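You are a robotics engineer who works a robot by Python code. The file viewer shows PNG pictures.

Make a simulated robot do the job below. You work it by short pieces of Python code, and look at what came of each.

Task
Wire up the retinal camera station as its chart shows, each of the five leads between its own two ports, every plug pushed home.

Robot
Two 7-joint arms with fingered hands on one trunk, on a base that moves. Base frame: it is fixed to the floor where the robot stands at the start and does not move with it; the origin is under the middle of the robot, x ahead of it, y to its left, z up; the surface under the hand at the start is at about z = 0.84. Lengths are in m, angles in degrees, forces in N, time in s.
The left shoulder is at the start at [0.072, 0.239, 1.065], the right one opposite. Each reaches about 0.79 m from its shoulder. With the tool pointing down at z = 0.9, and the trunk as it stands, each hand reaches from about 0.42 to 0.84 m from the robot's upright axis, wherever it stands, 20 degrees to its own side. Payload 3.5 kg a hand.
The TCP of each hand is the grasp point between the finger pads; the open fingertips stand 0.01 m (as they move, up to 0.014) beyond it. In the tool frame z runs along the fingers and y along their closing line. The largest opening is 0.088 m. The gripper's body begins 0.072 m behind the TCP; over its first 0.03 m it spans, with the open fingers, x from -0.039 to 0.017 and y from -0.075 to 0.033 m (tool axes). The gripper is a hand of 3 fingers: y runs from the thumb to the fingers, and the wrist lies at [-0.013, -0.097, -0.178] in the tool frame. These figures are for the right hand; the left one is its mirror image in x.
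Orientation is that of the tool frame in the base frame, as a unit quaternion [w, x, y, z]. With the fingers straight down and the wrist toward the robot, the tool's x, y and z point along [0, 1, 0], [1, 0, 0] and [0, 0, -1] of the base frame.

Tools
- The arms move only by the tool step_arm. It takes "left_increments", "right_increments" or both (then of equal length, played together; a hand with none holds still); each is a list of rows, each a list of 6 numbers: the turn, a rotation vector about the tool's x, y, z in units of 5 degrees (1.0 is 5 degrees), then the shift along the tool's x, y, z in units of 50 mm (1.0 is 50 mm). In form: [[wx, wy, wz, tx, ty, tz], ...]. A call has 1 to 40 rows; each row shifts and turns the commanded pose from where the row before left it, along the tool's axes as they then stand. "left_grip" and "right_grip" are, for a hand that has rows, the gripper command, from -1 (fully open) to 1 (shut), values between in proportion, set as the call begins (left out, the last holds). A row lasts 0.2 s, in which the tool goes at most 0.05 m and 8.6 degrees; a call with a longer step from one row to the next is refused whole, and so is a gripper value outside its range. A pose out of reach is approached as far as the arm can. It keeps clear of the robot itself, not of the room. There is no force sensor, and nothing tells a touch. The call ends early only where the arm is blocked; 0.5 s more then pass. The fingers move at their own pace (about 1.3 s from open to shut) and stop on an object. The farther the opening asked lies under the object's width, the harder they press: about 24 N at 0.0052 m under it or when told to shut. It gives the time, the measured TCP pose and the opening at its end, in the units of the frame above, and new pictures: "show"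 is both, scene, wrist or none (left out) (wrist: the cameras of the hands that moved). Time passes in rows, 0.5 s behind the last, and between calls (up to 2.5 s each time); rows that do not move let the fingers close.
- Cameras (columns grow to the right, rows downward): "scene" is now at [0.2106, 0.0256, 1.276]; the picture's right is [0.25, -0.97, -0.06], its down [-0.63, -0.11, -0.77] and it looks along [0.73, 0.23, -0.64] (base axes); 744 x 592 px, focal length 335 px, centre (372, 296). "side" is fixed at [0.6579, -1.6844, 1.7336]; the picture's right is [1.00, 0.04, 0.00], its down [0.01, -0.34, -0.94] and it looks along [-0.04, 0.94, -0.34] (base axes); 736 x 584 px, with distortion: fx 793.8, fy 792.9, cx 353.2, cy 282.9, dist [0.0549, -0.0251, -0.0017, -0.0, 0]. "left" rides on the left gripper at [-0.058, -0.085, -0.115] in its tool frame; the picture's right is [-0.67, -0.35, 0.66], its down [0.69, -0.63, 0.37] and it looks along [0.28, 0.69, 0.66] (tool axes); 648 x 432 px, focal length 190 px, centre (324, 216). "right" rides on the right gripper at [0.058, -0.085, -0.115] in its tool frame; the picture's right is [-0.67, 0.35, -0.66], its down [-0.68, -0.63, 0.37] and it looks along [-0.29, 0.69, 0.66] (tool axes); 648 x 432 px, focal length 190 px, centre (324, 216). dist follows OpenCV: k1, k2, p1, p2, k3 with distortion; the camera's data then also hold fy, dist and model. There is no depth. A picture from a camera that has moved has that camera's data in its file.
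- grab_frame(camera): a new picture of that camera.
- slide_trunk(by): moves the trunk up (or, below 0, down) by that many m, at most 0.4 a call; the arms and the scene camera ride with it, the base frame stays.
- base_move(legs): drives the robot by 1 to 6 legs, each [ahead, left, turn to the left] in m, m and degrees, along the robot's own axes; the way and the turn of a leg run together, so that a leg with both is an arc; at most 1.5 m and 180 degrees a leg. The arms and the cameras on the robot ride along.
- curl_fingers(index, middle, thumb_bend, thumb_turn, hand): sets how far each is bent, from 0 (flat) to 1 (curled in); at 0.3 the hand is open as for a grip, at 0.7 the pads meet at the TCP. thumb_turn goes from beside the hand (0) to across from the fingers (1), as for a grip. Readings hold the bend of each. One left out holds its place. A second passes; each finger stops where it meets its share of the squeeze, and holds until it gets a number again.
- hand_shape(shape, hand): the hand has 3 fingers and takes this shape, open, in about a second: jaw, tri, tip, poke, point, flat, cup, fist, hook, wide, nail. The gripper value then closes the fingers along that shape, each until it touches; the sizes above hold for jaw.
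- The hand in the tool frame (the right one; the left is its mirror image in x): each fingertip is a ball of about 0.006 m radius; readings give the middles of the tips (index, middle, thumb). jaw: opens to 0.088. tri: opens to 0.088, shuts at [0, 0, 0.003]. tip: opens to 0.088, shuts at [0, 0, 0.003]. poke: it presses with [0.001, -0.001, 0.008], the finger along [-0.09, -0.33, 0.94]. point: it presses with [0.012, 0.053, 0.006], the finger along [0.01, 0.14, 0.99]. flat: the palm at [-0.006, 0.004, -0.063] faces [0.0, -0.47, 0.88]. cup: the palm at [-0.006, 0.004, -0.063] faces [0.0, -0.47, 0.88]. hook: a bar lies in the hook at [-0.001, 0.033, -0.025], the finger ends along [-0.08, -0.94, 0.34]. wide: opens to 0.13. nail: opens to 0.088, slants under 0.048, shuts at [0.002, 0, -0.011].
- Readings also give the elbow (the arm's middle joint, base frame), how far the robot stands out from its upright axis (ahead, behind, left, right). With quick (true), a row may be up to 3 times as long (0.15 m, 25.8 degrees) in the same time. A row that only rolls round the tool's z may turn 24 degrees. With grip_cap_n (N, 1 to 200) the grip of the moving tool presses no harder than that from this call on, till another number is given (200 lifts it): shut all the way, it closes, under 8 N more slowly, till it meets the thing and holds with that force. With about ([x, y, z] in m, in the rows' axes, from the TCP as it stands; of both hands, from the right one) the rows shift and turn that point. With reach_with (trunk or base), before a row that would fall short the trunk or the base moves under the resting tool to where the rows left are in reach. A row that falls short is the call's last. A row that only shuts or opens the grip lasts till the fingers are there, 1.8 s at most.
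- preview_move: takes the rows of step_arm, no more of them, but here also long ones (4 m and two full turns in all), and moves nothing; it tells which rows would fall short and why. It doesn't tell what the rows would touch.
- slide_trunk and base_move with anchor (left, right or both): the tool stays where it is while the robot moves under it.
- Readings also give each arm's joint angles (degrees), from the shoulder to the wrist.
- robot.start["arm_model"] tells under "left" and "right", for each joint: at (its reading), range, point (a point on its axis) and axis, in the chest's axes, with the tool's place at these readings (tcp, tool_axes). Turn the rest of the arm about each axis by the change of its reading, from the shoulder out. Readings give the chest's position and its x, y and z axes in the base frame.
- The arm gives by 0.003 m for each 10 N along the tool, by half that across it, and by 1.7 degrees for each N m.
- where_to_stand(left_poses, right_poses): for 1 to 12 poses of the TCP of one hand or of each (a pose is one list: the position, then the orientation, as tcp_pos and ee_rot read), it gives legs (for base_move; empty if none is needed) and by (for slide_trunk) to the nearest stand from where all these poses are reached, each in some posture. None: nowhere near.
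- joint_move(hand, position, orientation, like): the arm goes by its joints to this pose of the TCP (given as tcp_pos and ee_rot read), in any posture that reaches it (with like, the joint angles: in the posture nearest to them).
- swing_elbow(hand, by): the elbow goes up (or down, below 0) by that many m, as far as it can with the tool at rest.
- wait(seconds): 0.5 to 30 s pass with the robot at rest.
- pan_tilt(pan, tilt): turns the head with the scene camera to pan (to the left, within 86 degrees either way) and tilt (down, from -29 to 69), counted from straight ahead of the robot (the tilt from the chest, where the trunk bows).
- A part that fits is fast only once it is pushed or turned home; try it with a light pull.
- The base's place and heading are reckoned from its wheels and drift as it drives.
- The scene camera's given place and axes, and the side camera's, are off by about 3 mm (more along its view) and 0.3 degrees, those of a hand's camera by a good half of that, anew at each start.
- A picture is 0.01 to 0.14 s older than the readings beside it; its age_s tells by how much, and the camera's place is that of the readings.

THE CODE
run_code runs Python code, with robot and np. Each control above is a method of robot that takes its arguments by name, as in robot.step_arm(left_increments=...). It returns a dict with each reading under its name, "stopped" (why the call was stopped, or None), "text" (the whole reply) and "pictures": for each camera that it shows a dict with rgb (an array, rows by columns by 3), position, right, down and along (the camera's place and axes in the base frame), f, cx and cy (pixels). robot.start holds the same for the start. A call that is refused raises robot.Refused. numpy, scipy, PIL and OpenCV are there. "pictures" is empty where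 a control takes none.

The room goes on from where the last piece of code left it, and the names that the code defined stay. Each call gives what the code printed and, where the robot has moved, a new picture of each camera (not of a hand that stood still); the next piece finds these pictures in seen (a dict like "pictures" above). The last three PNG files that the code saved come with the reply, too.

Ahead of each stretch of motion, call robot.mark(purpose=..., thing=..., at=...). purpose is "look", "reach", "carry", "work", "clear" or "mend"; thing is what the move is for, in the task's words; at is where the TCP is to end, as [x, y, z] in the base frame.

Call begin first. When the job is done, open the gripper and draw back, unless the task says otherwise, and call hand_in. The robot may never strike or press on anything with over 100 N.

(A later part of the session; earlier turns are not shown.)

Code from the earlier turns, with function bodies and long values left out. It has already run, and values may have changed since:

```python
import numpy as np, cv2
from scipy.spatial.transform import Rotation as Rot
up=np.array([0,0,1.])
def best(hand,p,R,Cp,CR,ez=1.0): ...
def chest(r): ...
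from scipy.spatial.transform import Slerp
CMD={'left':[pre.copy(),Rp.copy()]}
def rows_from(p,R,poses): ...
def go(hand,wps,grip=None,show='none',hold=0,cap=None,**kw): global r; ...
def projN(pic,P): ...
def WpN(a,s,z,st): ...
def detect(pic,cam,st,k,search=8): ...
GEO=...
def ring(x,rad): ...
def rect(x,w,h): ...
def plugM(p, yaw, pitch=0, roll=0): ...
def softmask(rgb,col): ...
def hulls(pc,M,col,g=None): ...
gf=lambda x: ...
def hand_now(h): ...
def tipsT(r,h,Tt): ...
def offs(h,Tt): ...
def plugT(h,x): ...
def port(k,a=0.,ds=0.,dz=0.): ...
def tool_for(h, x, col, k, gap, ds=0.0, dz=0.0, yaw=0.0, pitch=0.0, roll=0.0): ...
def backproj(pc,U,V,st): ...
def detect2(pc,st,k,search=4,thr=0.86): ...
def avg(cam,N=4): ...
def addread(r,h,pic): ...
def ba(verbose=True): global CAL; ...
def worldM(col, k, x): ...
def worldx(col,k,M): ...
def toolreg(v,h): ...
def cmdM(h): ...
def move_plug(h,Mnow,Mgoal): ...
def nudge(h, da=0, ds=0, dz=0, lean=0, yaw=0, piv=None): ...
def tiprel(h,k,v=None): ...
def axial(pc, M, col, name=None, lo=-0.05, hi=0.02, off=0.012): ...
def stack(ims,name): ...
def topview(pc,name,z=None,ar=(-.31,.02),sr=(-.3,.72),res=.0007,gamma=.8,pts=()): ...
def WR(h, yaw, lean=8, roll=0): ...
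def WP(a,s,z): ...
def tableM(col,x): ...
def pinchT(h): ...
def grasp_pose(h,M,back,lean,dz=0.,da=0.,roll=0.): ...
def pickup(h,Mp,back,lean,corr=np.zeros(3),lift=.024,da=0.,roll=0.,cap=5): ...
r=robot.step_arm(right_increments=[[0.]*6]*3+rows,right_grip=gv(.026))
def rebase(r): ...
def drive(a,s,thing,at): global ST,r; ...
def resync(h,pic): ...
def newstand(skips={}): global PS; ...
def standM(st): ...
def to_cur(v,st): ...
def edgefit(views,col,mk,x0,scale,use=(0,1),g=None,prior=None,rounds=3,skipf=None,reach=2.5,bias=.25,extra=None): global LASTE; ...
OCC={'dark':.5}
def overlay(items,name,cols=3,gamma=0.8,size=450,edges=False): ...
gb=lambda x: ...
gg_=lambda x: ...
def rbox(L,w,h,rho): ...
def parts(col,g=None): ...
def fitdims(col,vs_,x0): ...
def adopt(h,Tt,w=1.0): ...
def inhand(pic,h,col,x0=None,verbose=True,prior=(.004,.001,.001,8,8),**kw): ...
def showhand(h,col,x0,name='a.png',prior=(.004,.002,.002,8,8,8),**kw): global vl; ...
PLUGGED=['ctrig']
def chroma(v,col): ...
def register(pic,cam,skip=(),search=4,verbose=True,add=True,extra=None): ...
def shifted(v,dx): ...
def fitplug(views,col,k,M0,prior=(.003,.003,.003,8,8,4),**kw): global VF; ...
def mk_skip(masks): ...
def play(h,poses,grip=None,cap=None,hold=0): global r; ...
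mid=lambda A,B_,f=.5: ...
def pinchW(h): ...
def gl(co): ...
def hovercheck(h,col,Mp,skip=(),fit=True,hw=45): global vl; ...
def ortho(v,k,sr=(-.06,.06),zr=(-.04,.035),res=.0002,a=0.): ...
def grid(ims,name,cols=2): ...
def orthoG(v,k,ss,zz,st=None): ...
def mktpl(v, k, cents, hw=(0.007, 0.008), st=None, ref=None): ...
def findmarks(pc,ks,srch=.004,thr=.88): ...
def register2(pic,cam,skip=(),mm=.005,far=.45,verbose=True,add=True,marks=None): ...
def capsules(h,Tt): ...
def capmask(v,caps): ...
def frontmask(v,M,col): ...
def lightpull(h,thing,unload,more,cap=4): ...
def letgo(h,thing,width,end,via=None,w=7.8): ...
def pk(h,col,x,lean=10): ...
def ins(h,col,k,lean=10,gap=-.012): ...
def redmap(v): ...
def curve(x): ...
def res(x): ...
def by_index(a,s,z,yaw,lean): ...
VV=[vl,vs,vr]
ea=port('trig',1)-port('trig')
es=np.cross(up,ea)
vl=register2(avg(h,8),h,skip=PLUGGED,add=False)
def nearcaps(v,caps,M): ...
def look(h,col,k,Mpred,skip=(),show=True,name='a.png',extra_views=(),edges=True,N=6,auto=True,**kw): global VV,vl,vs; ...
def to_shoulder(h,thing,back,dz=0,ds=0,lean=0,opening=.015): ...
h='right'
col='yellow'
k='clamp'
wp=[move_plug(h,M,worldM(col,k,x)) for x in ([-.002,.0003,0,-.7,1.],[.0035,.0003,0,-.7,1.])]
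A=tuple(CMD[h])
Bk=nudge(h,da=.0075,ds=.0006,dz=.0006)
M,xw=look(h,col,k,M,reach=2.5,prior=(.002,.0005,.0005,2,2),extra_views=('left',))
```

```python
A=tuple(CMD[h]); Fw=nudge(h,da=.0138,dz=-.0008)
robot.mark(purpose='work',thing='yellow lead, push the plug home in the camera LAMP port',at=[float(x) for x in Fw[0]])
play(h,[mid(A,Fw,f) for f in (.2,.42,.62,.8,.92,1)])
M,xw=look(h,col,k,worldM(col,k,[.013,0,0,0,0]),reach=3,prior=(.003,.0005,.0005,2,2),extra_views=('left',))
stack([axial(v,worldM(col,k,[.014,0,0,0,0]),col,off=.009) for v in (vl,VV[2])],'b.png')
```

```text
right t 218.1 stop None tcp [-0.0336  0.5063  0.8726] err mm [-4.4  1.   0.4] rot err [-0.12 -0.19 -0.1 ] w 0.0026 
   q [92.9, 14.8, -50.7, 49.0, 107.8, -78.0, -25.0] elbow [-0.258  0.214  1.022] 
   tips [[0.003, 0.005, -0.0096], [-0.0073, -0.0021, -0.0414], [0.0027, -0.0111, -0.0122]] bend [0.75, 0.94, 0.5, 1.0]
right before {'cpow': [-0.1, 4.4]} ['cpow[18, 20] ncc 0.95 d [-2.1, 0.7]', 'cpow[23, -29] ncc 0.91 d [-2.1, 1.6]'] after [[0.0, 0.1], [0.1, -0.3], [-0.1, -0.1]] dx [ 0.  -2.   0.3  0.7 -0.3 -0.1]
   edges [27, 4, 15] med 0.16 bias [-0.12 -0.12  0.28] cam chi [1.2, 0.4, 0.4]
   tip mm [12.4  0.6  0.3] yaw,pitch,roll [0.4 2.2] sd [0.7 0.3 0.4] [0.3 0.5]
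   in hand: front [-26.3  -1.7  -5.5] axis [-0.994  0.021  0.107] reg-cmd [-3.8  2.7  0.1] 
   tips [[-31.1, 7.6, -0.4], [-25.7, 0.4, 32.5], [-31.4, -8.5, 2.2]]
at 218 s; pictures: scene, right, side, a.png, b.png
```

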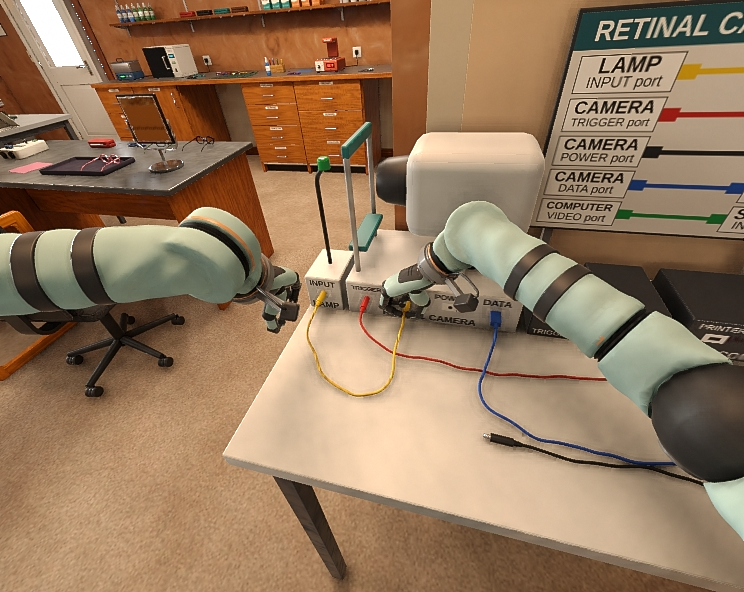

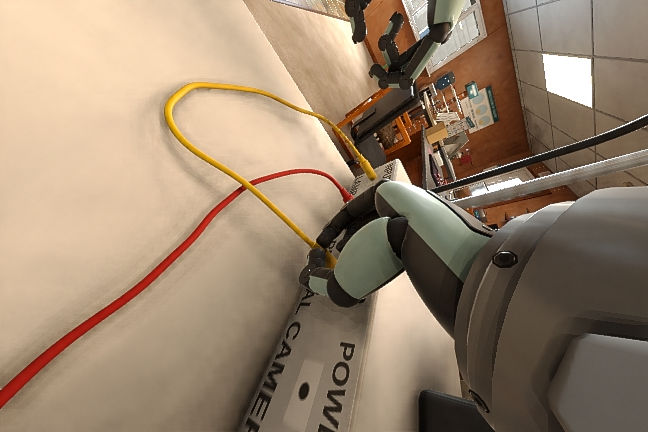

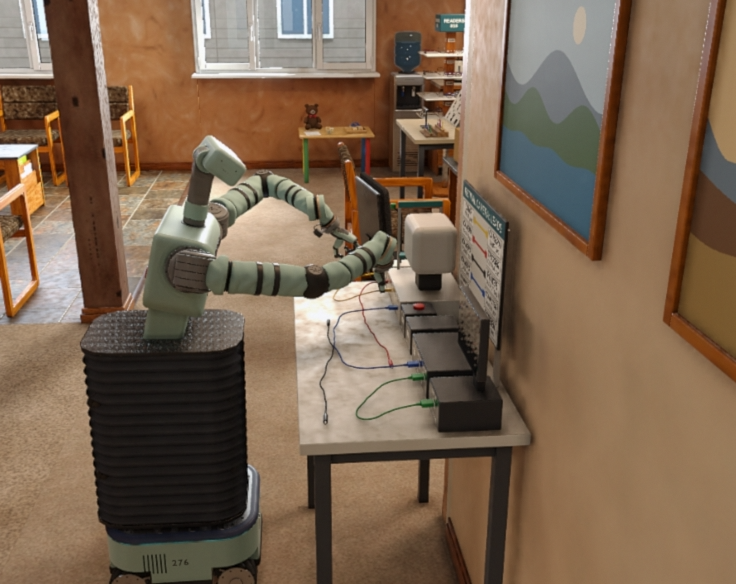

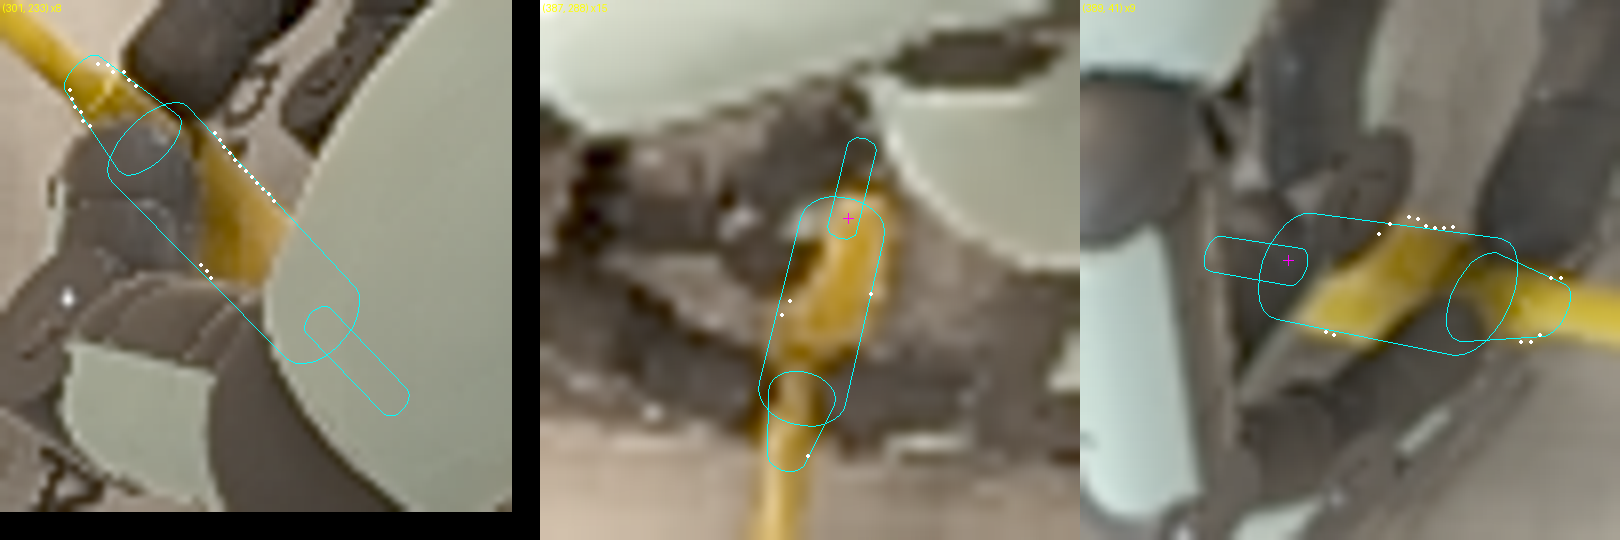

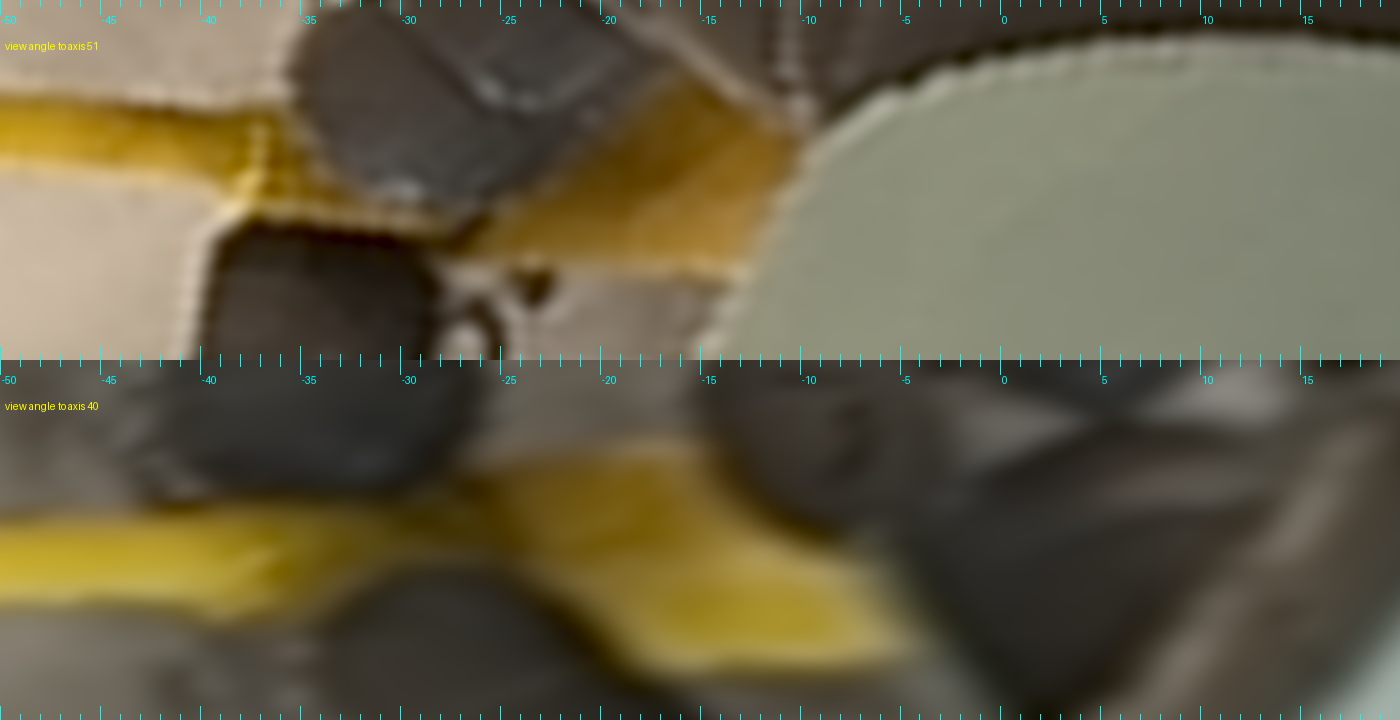

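```python
A=tuple(CMD[h]); Bk=nudge(h,da=-.009)
robot.mark(purpose='work',thing='yellow lead, light pull on the plug in the camera LAMP port',at=[float(x) for x in Bk[0]])
play(h,[mid(A,Bk,f) for f in (.3,.52,.52,.75,1)],grip=1,cap=4)
letgo(h,'yellow lead',.0205,(WP(-.12,.235,.93),WR('right',-90,8)),via=[(WP(-.095,.47,.93),None)])
PLUGGED.append('clamp')
VS={c:register2(avg(c,6),c,skip=PLUGGED,verbose=False) for c in ('left','right','scene')}
stack([axial(VS[c],worldM(cc,kk,[.014,0,0,0,0]),cc,off=.007) for c in ('left','scene') for cc,kk in (('yellow','clamp'),('red','ctrig'),('yellow','lamp'))],'b.png')
topview(VS['scene'],'a.png',sr=(0,.75),ar=(-.31,.03),res=.0005)
```

```text
right t 219.6 stop None tcp [-0.0379  0.5057  0.8728] err mm [0.3 0.4 0.6] rot err [-0.12 -0.08  0.01] w 0.0022 
   q [92.1, 16.2, -51.2, 53.0, 107.0, -77.8, -22.3] elbow [-0.257  0.206  1.02 ] 
   tips [[0.003, 0.005, -0.0096], [-0.0072, -0.0033, -0.0461], [0.0023, -0.0093, -0.0118]] bend [0.75, 0.98, 0.5, 1.0]
right t 225.0 stop None tcp [-0.1242  0.2308  0.9288] err mm [ 0.6  0.8 -1.2] rot err [-0.12 -0.13 -0.19] w 0.0208 
   q [93.1, 67.3, -67.2, 121.4, 91.9, -105.4, 106.4] elbow [-0.327 -0.025  1.105] 
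   tips [[0.0016, 0.0158, -0.0107], [-0.0079, -0.0039, -0.0406], [0.0015, -0.0172, -0.0115]] bend [0.71, 0.93, 0.5, 1.0]
at 225 s; pictures: scene, right, side, b.png, a.png
```

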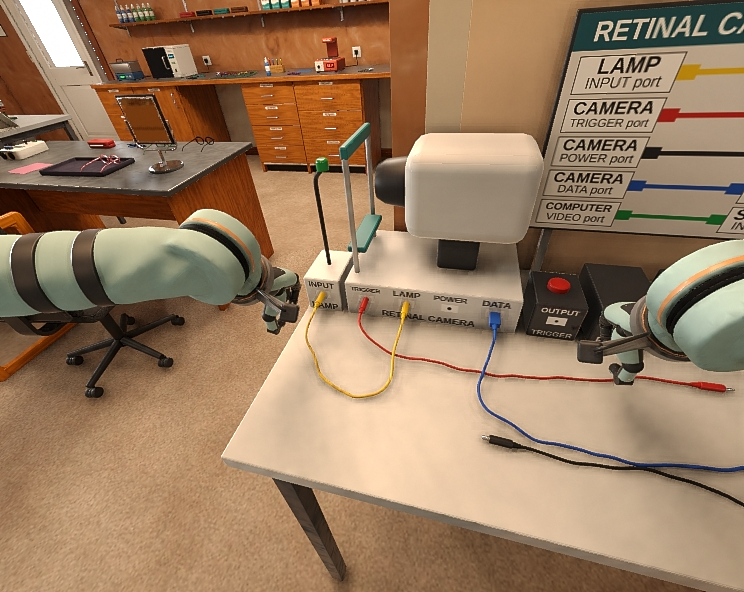

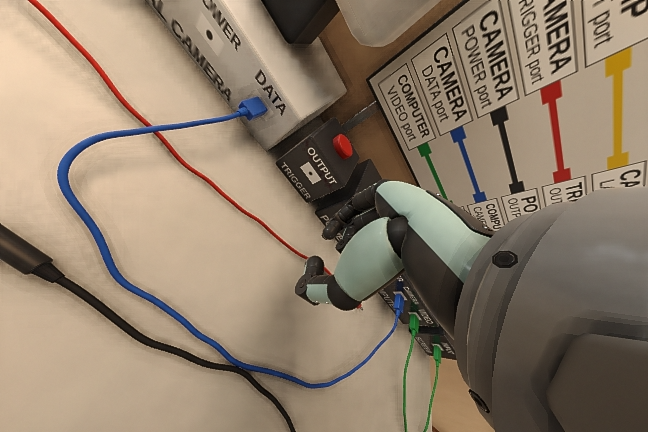

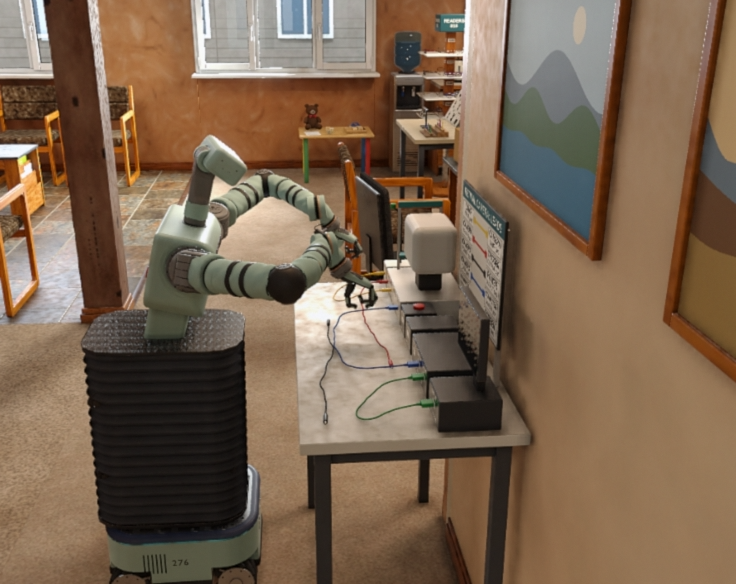

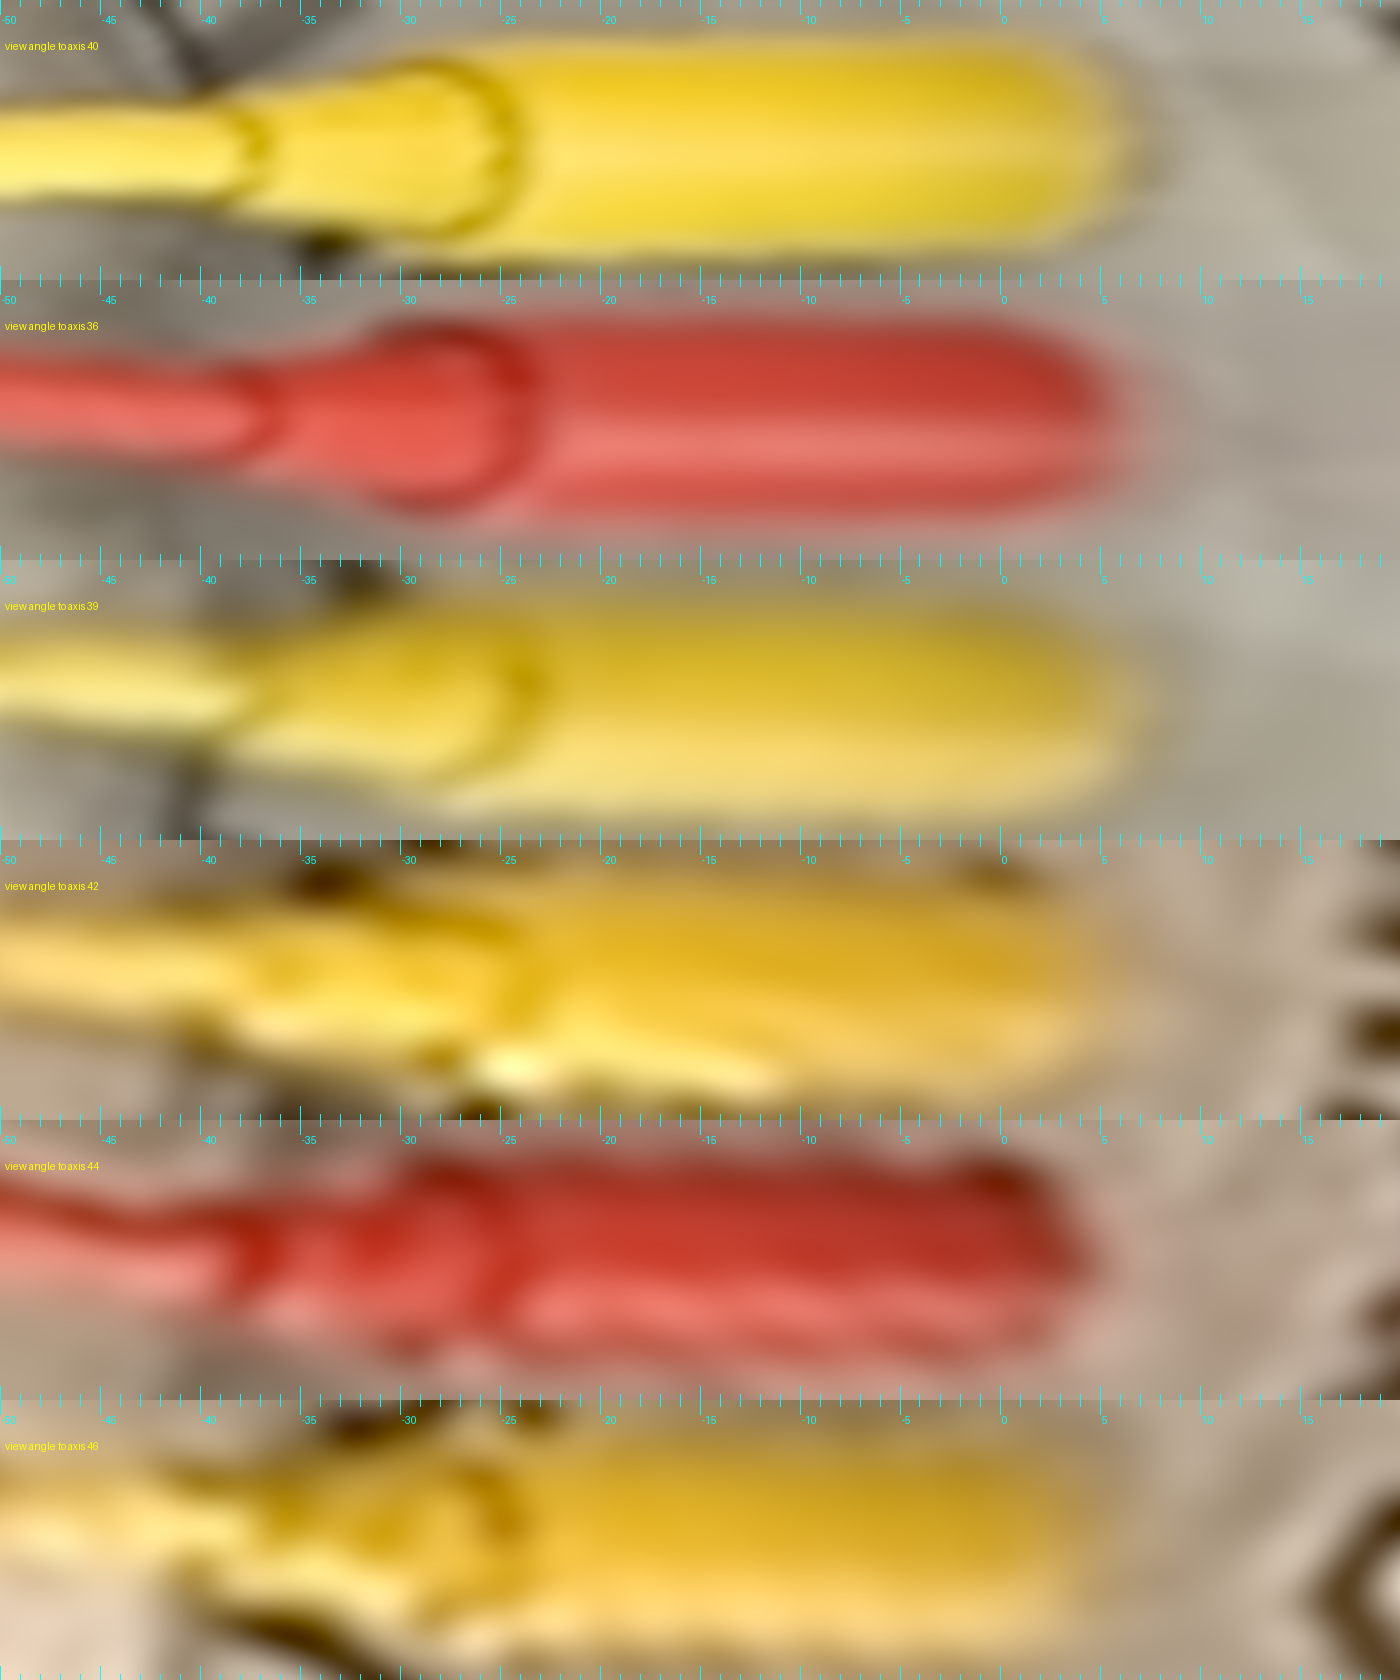

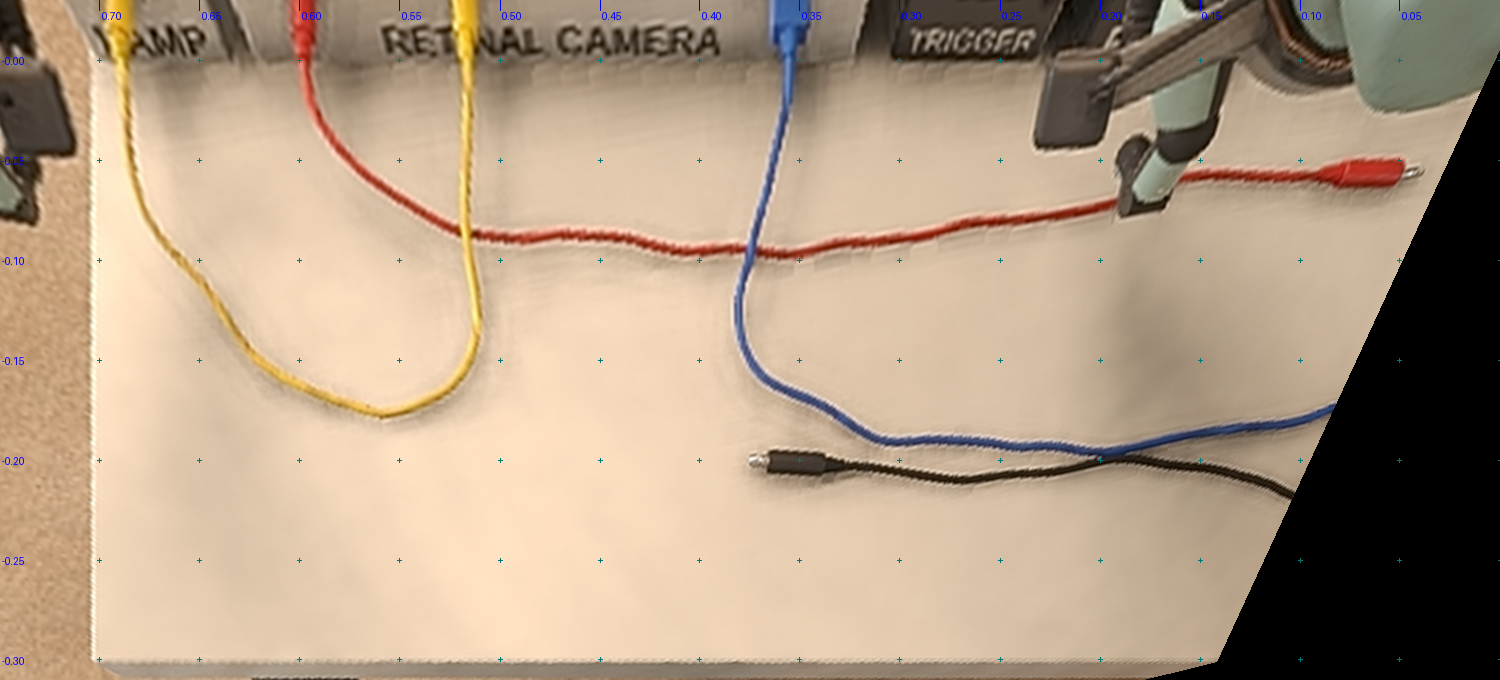

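```python
h='left'; col='black'; k='cpow'; BACK=.0215; LEAN=11
OCC['dark']=.4
xkl=edgefit([VS['scene']],'black',lambda x,i:tableM('black',x),[-.2025,.365,88],[.001,.001,1],rounds=6,reach=3)
OCC['dark']=.1
Mp=tableM(col,xkl)
overlay([(VS['scene'],Mp,col,25),(VS['right'],Mp,col,70)],'b.png',size=600,edges=True,gamma=.6)
p,R=grasp_pose(h,Mp,BACK,LEAN)
resync(h,avg(h,1)); adopt(h,toolreg(VS['left'],h),.7)
pg,Rg=tool_for(h,[BACK,-.001,-.009,0,-7],col,k,-.008)
print(robot.preview_move(left_increments=rows_from(CMD[h][0],CMD[h][1],[(p+[0,0,.06],R),(p,R),(p+[0,0,.05],R),(pg-ea*.05,Rg),(pg,Rg)]))['text'])
Cp,CR=chest(r); print(best(h,p,R,Cp,CR,ez=1.07))
```

```text
edges [58] med 0.11 x [-0.202, 0.365, 86.4243] sd [0.0001, 0.0004, 0.3503] bias [-0.16]
every row is in reach
left fingertips at the last pose, as now bent (base frame): [[0.66, 0.504, 0.882], [0.664, 0.523, 0.912], [0.655, 0.536, 0.883]]
(array([ 103,   20,  -85,  105,   94, -121,  142]), array([-0.254,  0.603,  1.069]), 30)
at 225 s; pictures: scene, side, b.png
```

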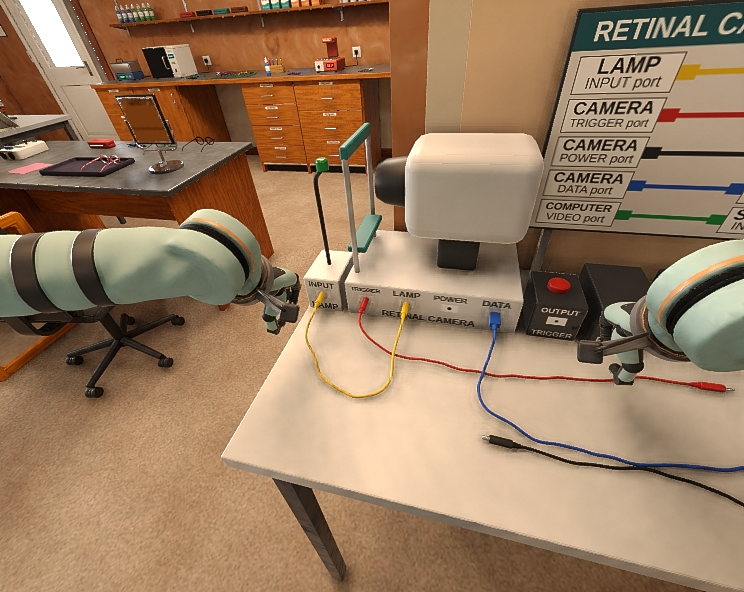

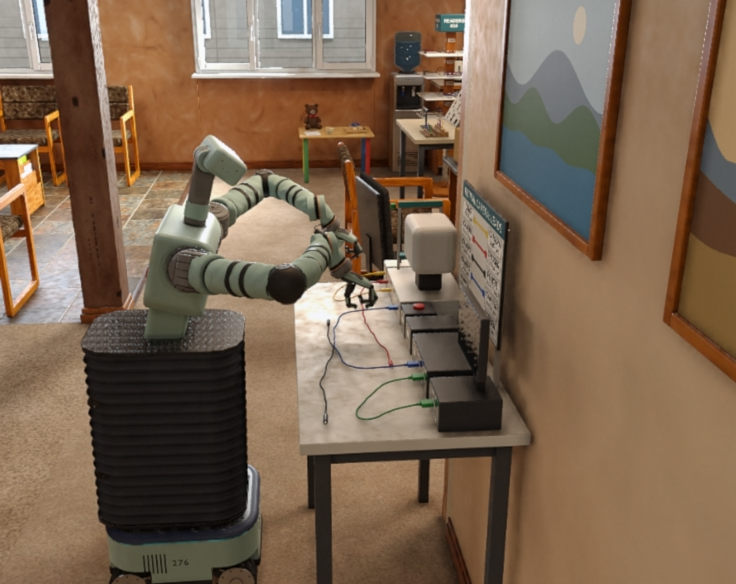

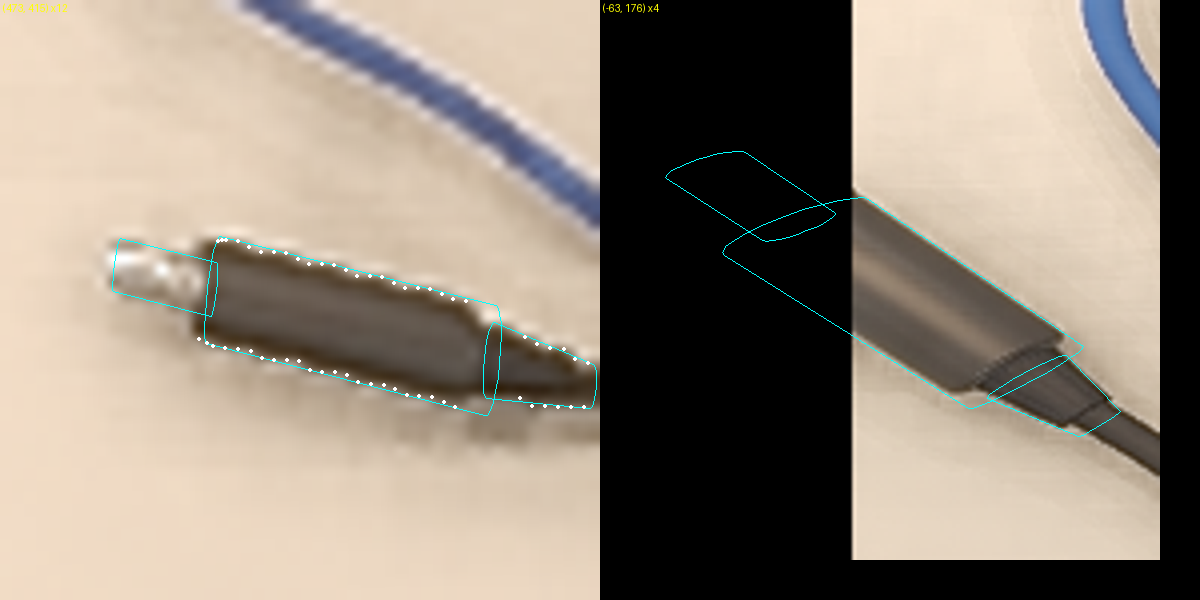

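```python
for c_ in ('red','yellow','black'): GEO[c_]['r1']=.004; GEO[c_]['r2']=.0024
xkl=np.array([-.202,.3665,86.4]); Mp=tableM(col,xkl); p,R=grasp_pose(h,Mp,BACK,LEAN)
robot.mark(purpose='reach',thing='black lead, plug for the camera POWER port',at=[float(x) for x in p])
p0,R0=CMD[h]; w1=p0+.88*(p-p0); w1[2]=.903
go(h,[(w1,R),(p+[0,0,.018],R)],v=.035)
Tt=hovercheck(h,col,Mp)
```

```text
left t 228.6 stop None tcp [-0.2069  0.3439  0.8547] err mm [1.1 0.2 0.6] rot err [ 0.66  0.31 -0.  ] w 0.0213 
   q [113.8, 21.5, -91.2, 106.0, 97.8, -110.0, 140.2] elbow [-0.26   0.594  1.124] 
   tips [[-0.0021, 0.0155, -0.0104], [0.0078, -0.0032, -0.0409], [-0.0017, -0.0169, -0.0115]] bend [0.71, 0.93, 0.5, 1.0]
left before {'trig': [0.1, 0.1], 'pow': [0.1, 0.7]} ['trig[19, 20] ncc 0.94 d [0.2, -0.6]', 'trig[-19, 20] ncc 0.96 d [0.2, -0.5]', 'trig[21, -29] ncc 0.96 d [-0.0, -0.3]', 'trig[-20, -29] ncc 0.95 d [0.1, -0.3]', 'pow[23, -29] ncc 0.97 d [-0.0, -0.4]'] after [[0.1, 0.1], [0.0, -0.1], [-0.1, -0.2], [-0.0, -0.1], [0.0, 0.1], [0.0, 0.1], [-0.2, 0.2]] dx [-0.1  0.2 -0.6  0.2 -0.4  0.1]
tips in plug frame mm [[-21.4, -17.3, 18.2], [-21.2, 15.1, 19.7]] reg-cmd [1.2 0.1 0.5]
at 229 s; pictures: scene, left, side, a.png
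```

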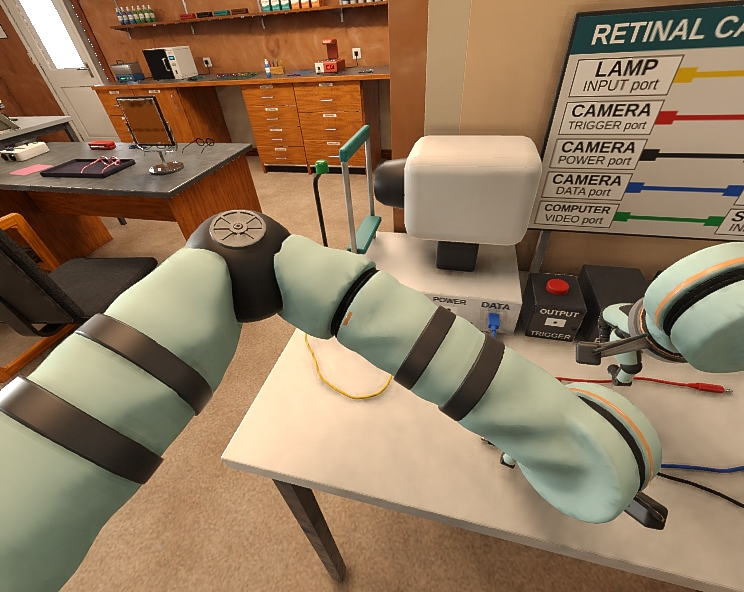

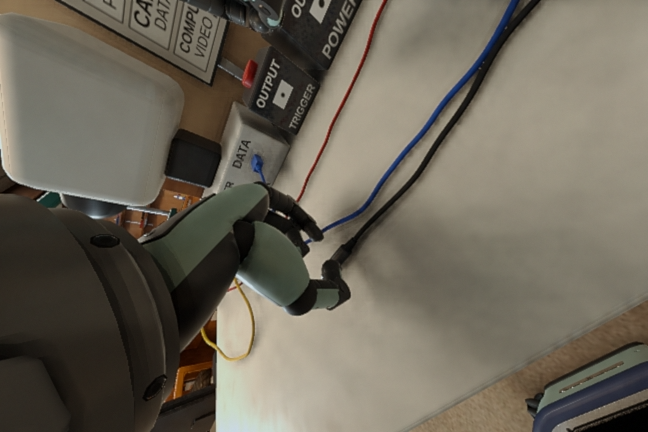

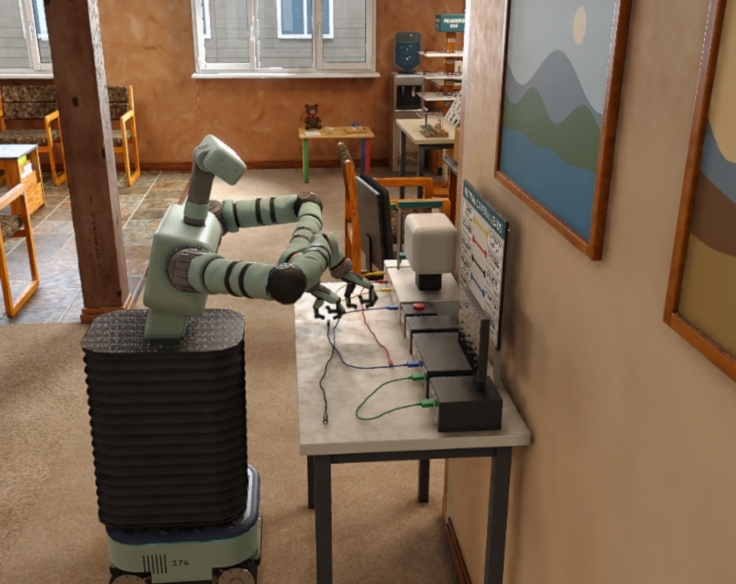

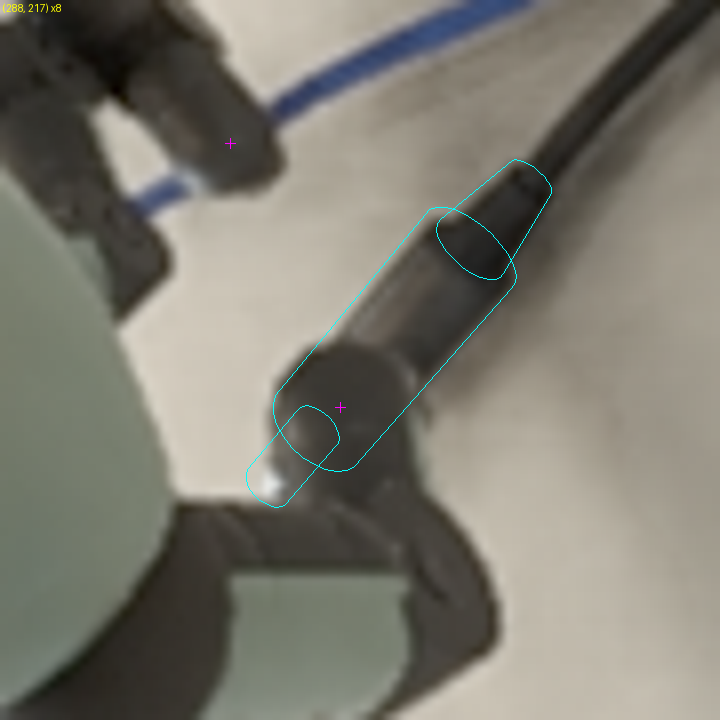

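```python
adopt(h,Tt,.7)
pickup(h,Mp,BACK-.0015,LEAN,lift=.024,corr=.0005*Mp[:3,1])
pl=avg(h,6); vl=register2(pl,h,skip=PLUGGED); Tt=toolreg(vl,h)
xh=np.array([.0205,-.0018,-.0088,0,-LEAN])
overlay([(vl,Tt@plugT(h,xh),col,40,tipsT(r,h,Tt))],'a.png',size=720,gamma=.45)
```

```text
left t 229.7 stop None tcp [-0.2083  0.3457  0.8355] err mm [ 0.   0.5 -0.6] rot err [0.66 0.15 0.08] w 0.0224 
   q [112.1, 20.9, -92.0, 106.3, 95.7, -110.3, 141.5] elbow [-0.258  0.596  1.11 ] 
   tips [[-0.0016, 0.0164, -0.0109], [0.0078, -0.0032, -0.0409], [-0.0017, -0.0169, -0.0115]] bend [0.71, 0.93, 0.5, 1.0]
left t 230.4 stop None tcp [-0.2077  0.3446  0.8364] err mm [ 0.7 -0.6  0.3] rot err [0.34 0.13 0.05] w 0.0146 
   q [112.2, 20.8, -92.0, 106.3, 95.7, -110.4, 141.7] elbow [-0.258  0.596  1.11 ] 
   tips [[-0.0019, 0.0124, -0.0106], [0.0078, -0.0032, -0.0409], [-0.0018, -0.012, -0.0123]] bend [0.73, 0.93, 0.5, 1.0]
left t 231.6 stop None tcp [-0.207   0.343   0.8586] err mm [ 1.4 -2.2 -1.5] rot err [0.58 0.22 0.07] w 0.0071 
   q [115.1, 22.0, -90.5, 106.9, 99.4, -111.0, 140.9] elbow [-0.26   0.596  1.128] 
   tips [[-0.0033, 0.0077, -0.0109], [0.0069, -0.0026, -0.0454], [-0.0025, -0.0108, -0.0117]] bend [0.74, 0.97, 0.5, 1.0]
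left before {'trig': [-0.6, -0.5], 'pow': [-0.7, -0.6]} ['trig[19, 20] ncc 0.94 d [0.0, 0.6]', 'trig[-19, 20] ncc 0.96 d [0.1, 0.7]', 'trig[21, -29] ncc 0.95 d [-0.1, 0.9]', 'trig[-20, -29] ncc 0.95 d [-0.1, 1.0]', 'pow[23, -29] ncc 0.97 d [-0.2, 0.8]'] after [[0.1, 0.1], [0.1, -0.0], [-0.1, -0.1], [-0.0, -0.1], [0.0, 0.0], [0.0, 0.1], [-0.1, 0.1]] dx [ 0.5  0.2  0.1 -0.7  0.   0.9]
at 232 s; pictures: scene, left, side, a.png
```

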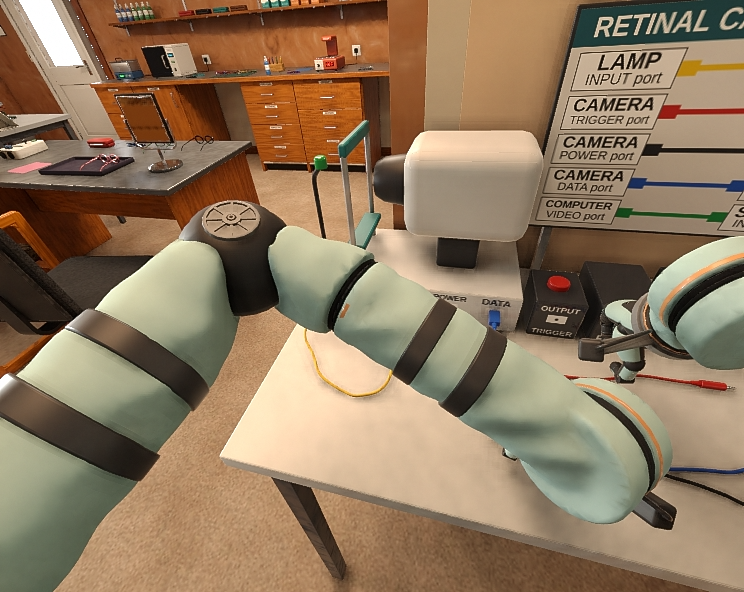

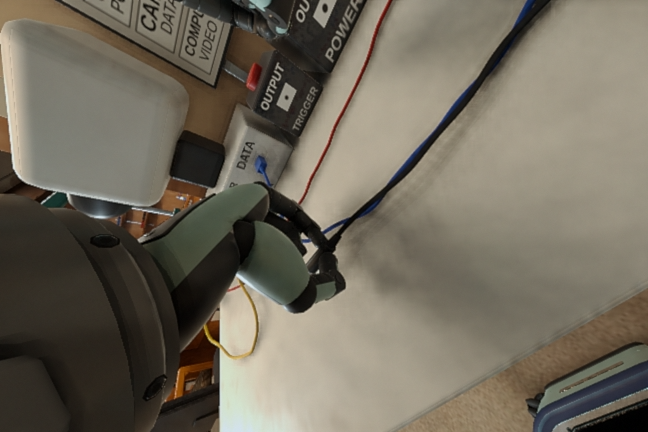

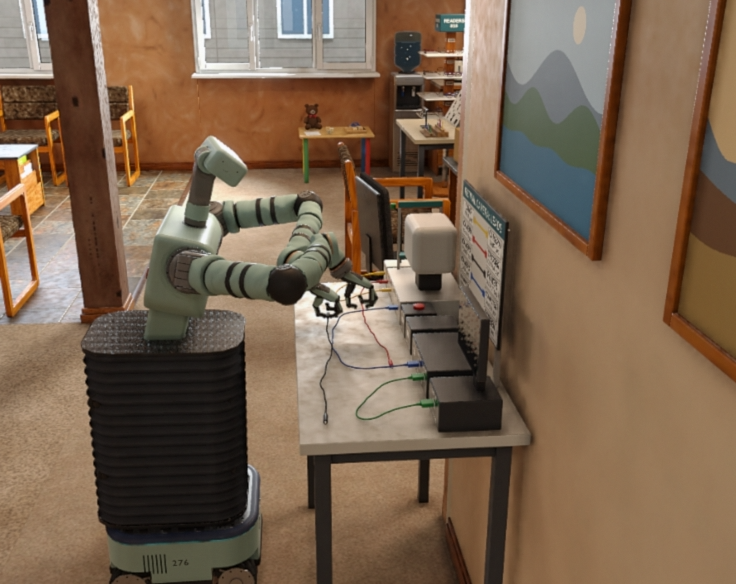

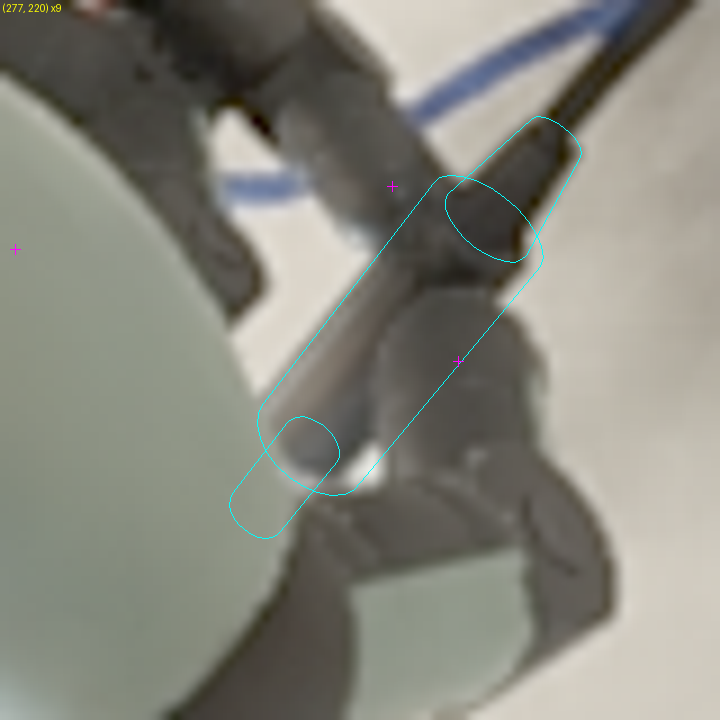

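```python
pg,Rg=tool_for(h,xh,col,k,.010)
p0,R0=CMD[h]; Rm=Slerp([0,1],Rot.from_matrix([R0,Rg]))([.3,.75,.98]).as_matrix()
robot.mark(purpose='carry',thing='black lead, plug for the camera POWER port',at=[float(x) for x in pg])
go(h,[(WP(-.195,.41,.878),Rm[0]),(WP(-.13,.445,.884),Rm[1]),(pg-ea*.022+es*.002+up*.003,Rm[2]),(pg,Rg)],w=7.8,v=.028)
OCC['dark']=.4
M,xw=look(h,col,k,cmdM(h)@plugT(h,xh),reach=3.5,extra_views=('right',),bias=.6)
```

```text
left t 234.7 stop None tcp [-0.0446  0.429   0.8712] err mm [-2.  -0.5 -2.3] rot err [ 0.24 -0.52 -0.2 ] w 0.0061 
   q [90.6, 42.1, -65.4, 76.1, 119.4, -67.5, -27.2] elbow [-0.266  0.736  1.046] 
   tips [[-0.0031, 0.0078, -0.0106], [0.0066, -0.0014, -0.0483], [-0.0025, -0.0108, -0.0117]] bend [0.74, 1.0, 0.5, 1.0]
left before {} ['clamp[-14, 20] ncc 0.96 d [-1.0, -0.3]', 'clamp[-18, -29] ncc 0.89 d [-0.8, 0.3]'] after [[-0.2, 0.3], [0.2, -0.3]] dx [ 0.2  0.2 -1.1 -0.1 -0.  -0.5]
   edges [34, 2, 29] med 0.11 bias [-0.38 -0.11 -0.24] cam chi [0.6, 0.2, 0.5]
   tip mm [-13.1   0.9  -2.4] yaw,pitch,roll [1.7 0.7] sd [0.6 0.3 0.4] [0.2 0.3]
   in hand: front [16.4 -1.8 -5.2] axis [ 0.985 -0.025  0.17 ] reg-cmd [-1.4  0.5 -2.4] 
   tips [[-43.2, -9.1, -0.8], [-40.6, -0.0, 38.1], [-42.9, 9.5, 0.5]]
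at 235 s; pictures: scene, left, side, a.png
```

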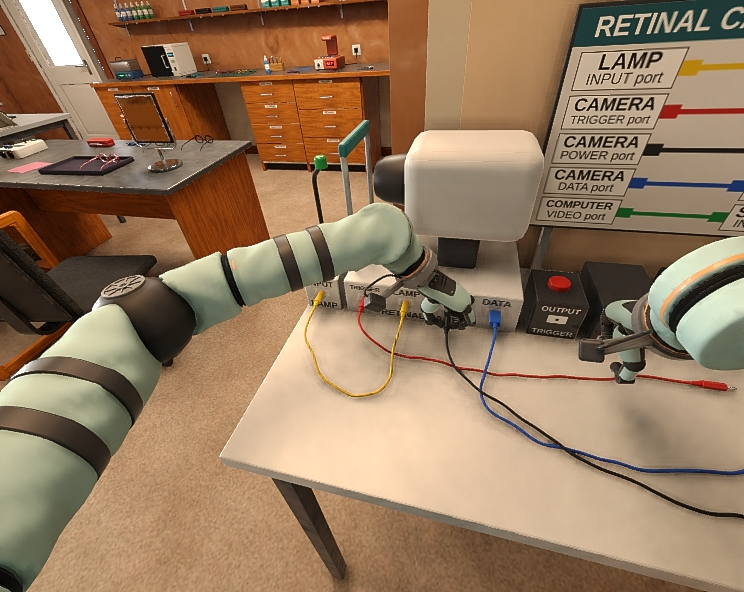

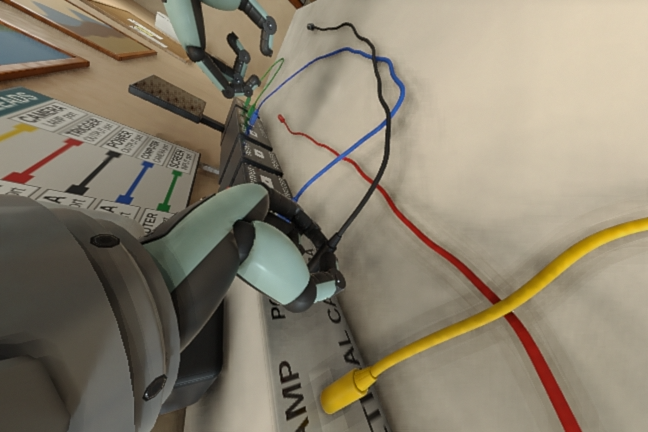

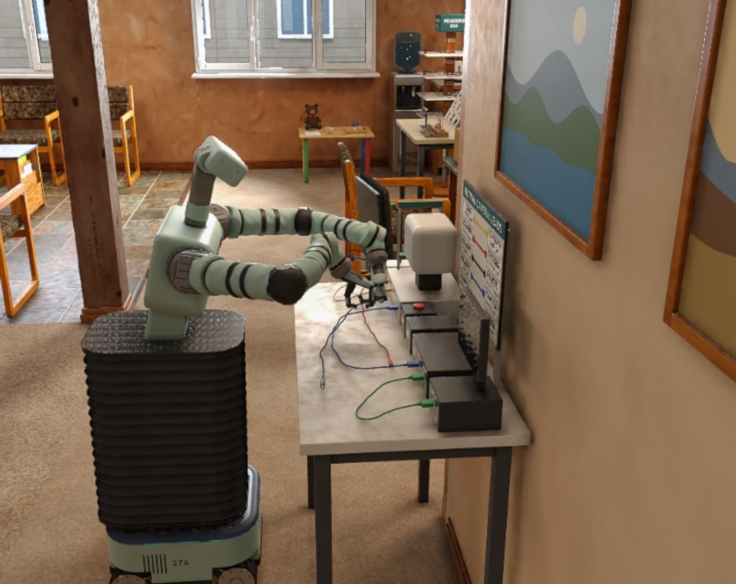

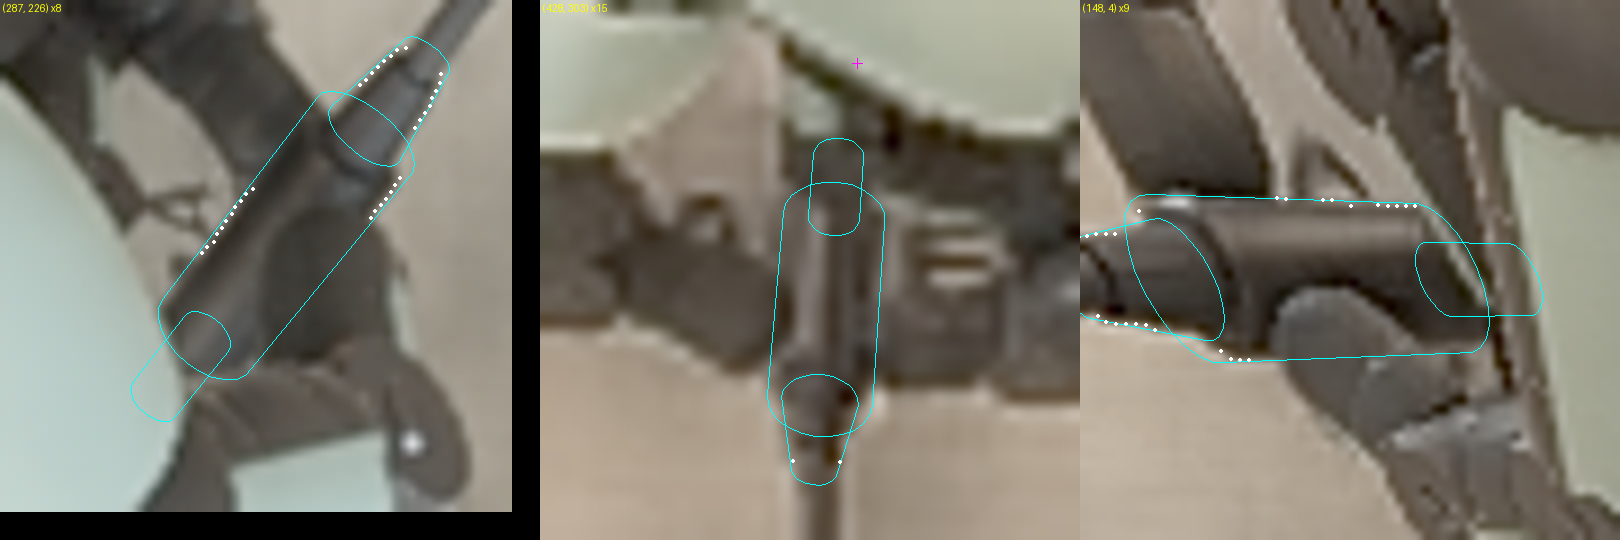

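```python
print(h,col,k,OCC,np.round(xw,4))
M,xw=look(h,col,k,M,extra_views=('right',),bias=.6)
stack([axial(v,M,col,lo=-.05,hi=.03) for v in VF],'b.png')
```

```text
left black cpow {'dark': 0.4} [-1.3100e-02  9.0000e-04 -2.4000e-03  1.7058e+00  7.2180e-01]
left before {} ['clamp[-14, 20] ncc 0.96 d [-1.0, -0.3]', 'clamp[-18, -29] ncc 0.89 d [-0.8, 0.3]'] after [[-0.2, 0.3], [0.2, -0.3]] dx [ 0.2  0.2 -1.1 -0.1 -0.  -0.5]
   edges [33, 2, 24] med 0.12 bias [-0.39 -0.13 -0.27] cam chi [0.3, 0.2, 0.4]
   tip mm [-13.4   1.   -2.2] yaw,pitch,roll [1.8 0.9] sd [0.6 0.3 0.4] [0.3 0.4]
   in hand: front [16.4 -1.8 -5.3] axis [ 0.986 -0.027  0.167] reg-cmd [-1.7  0.6 -2.3] 
   tips [[-43.5, -9.1, -0.7], [-40.9, 0.0, 38.2], [-43.2, 9.5, 0.6]]
at 235 s; pictures: a.png, b.png
```

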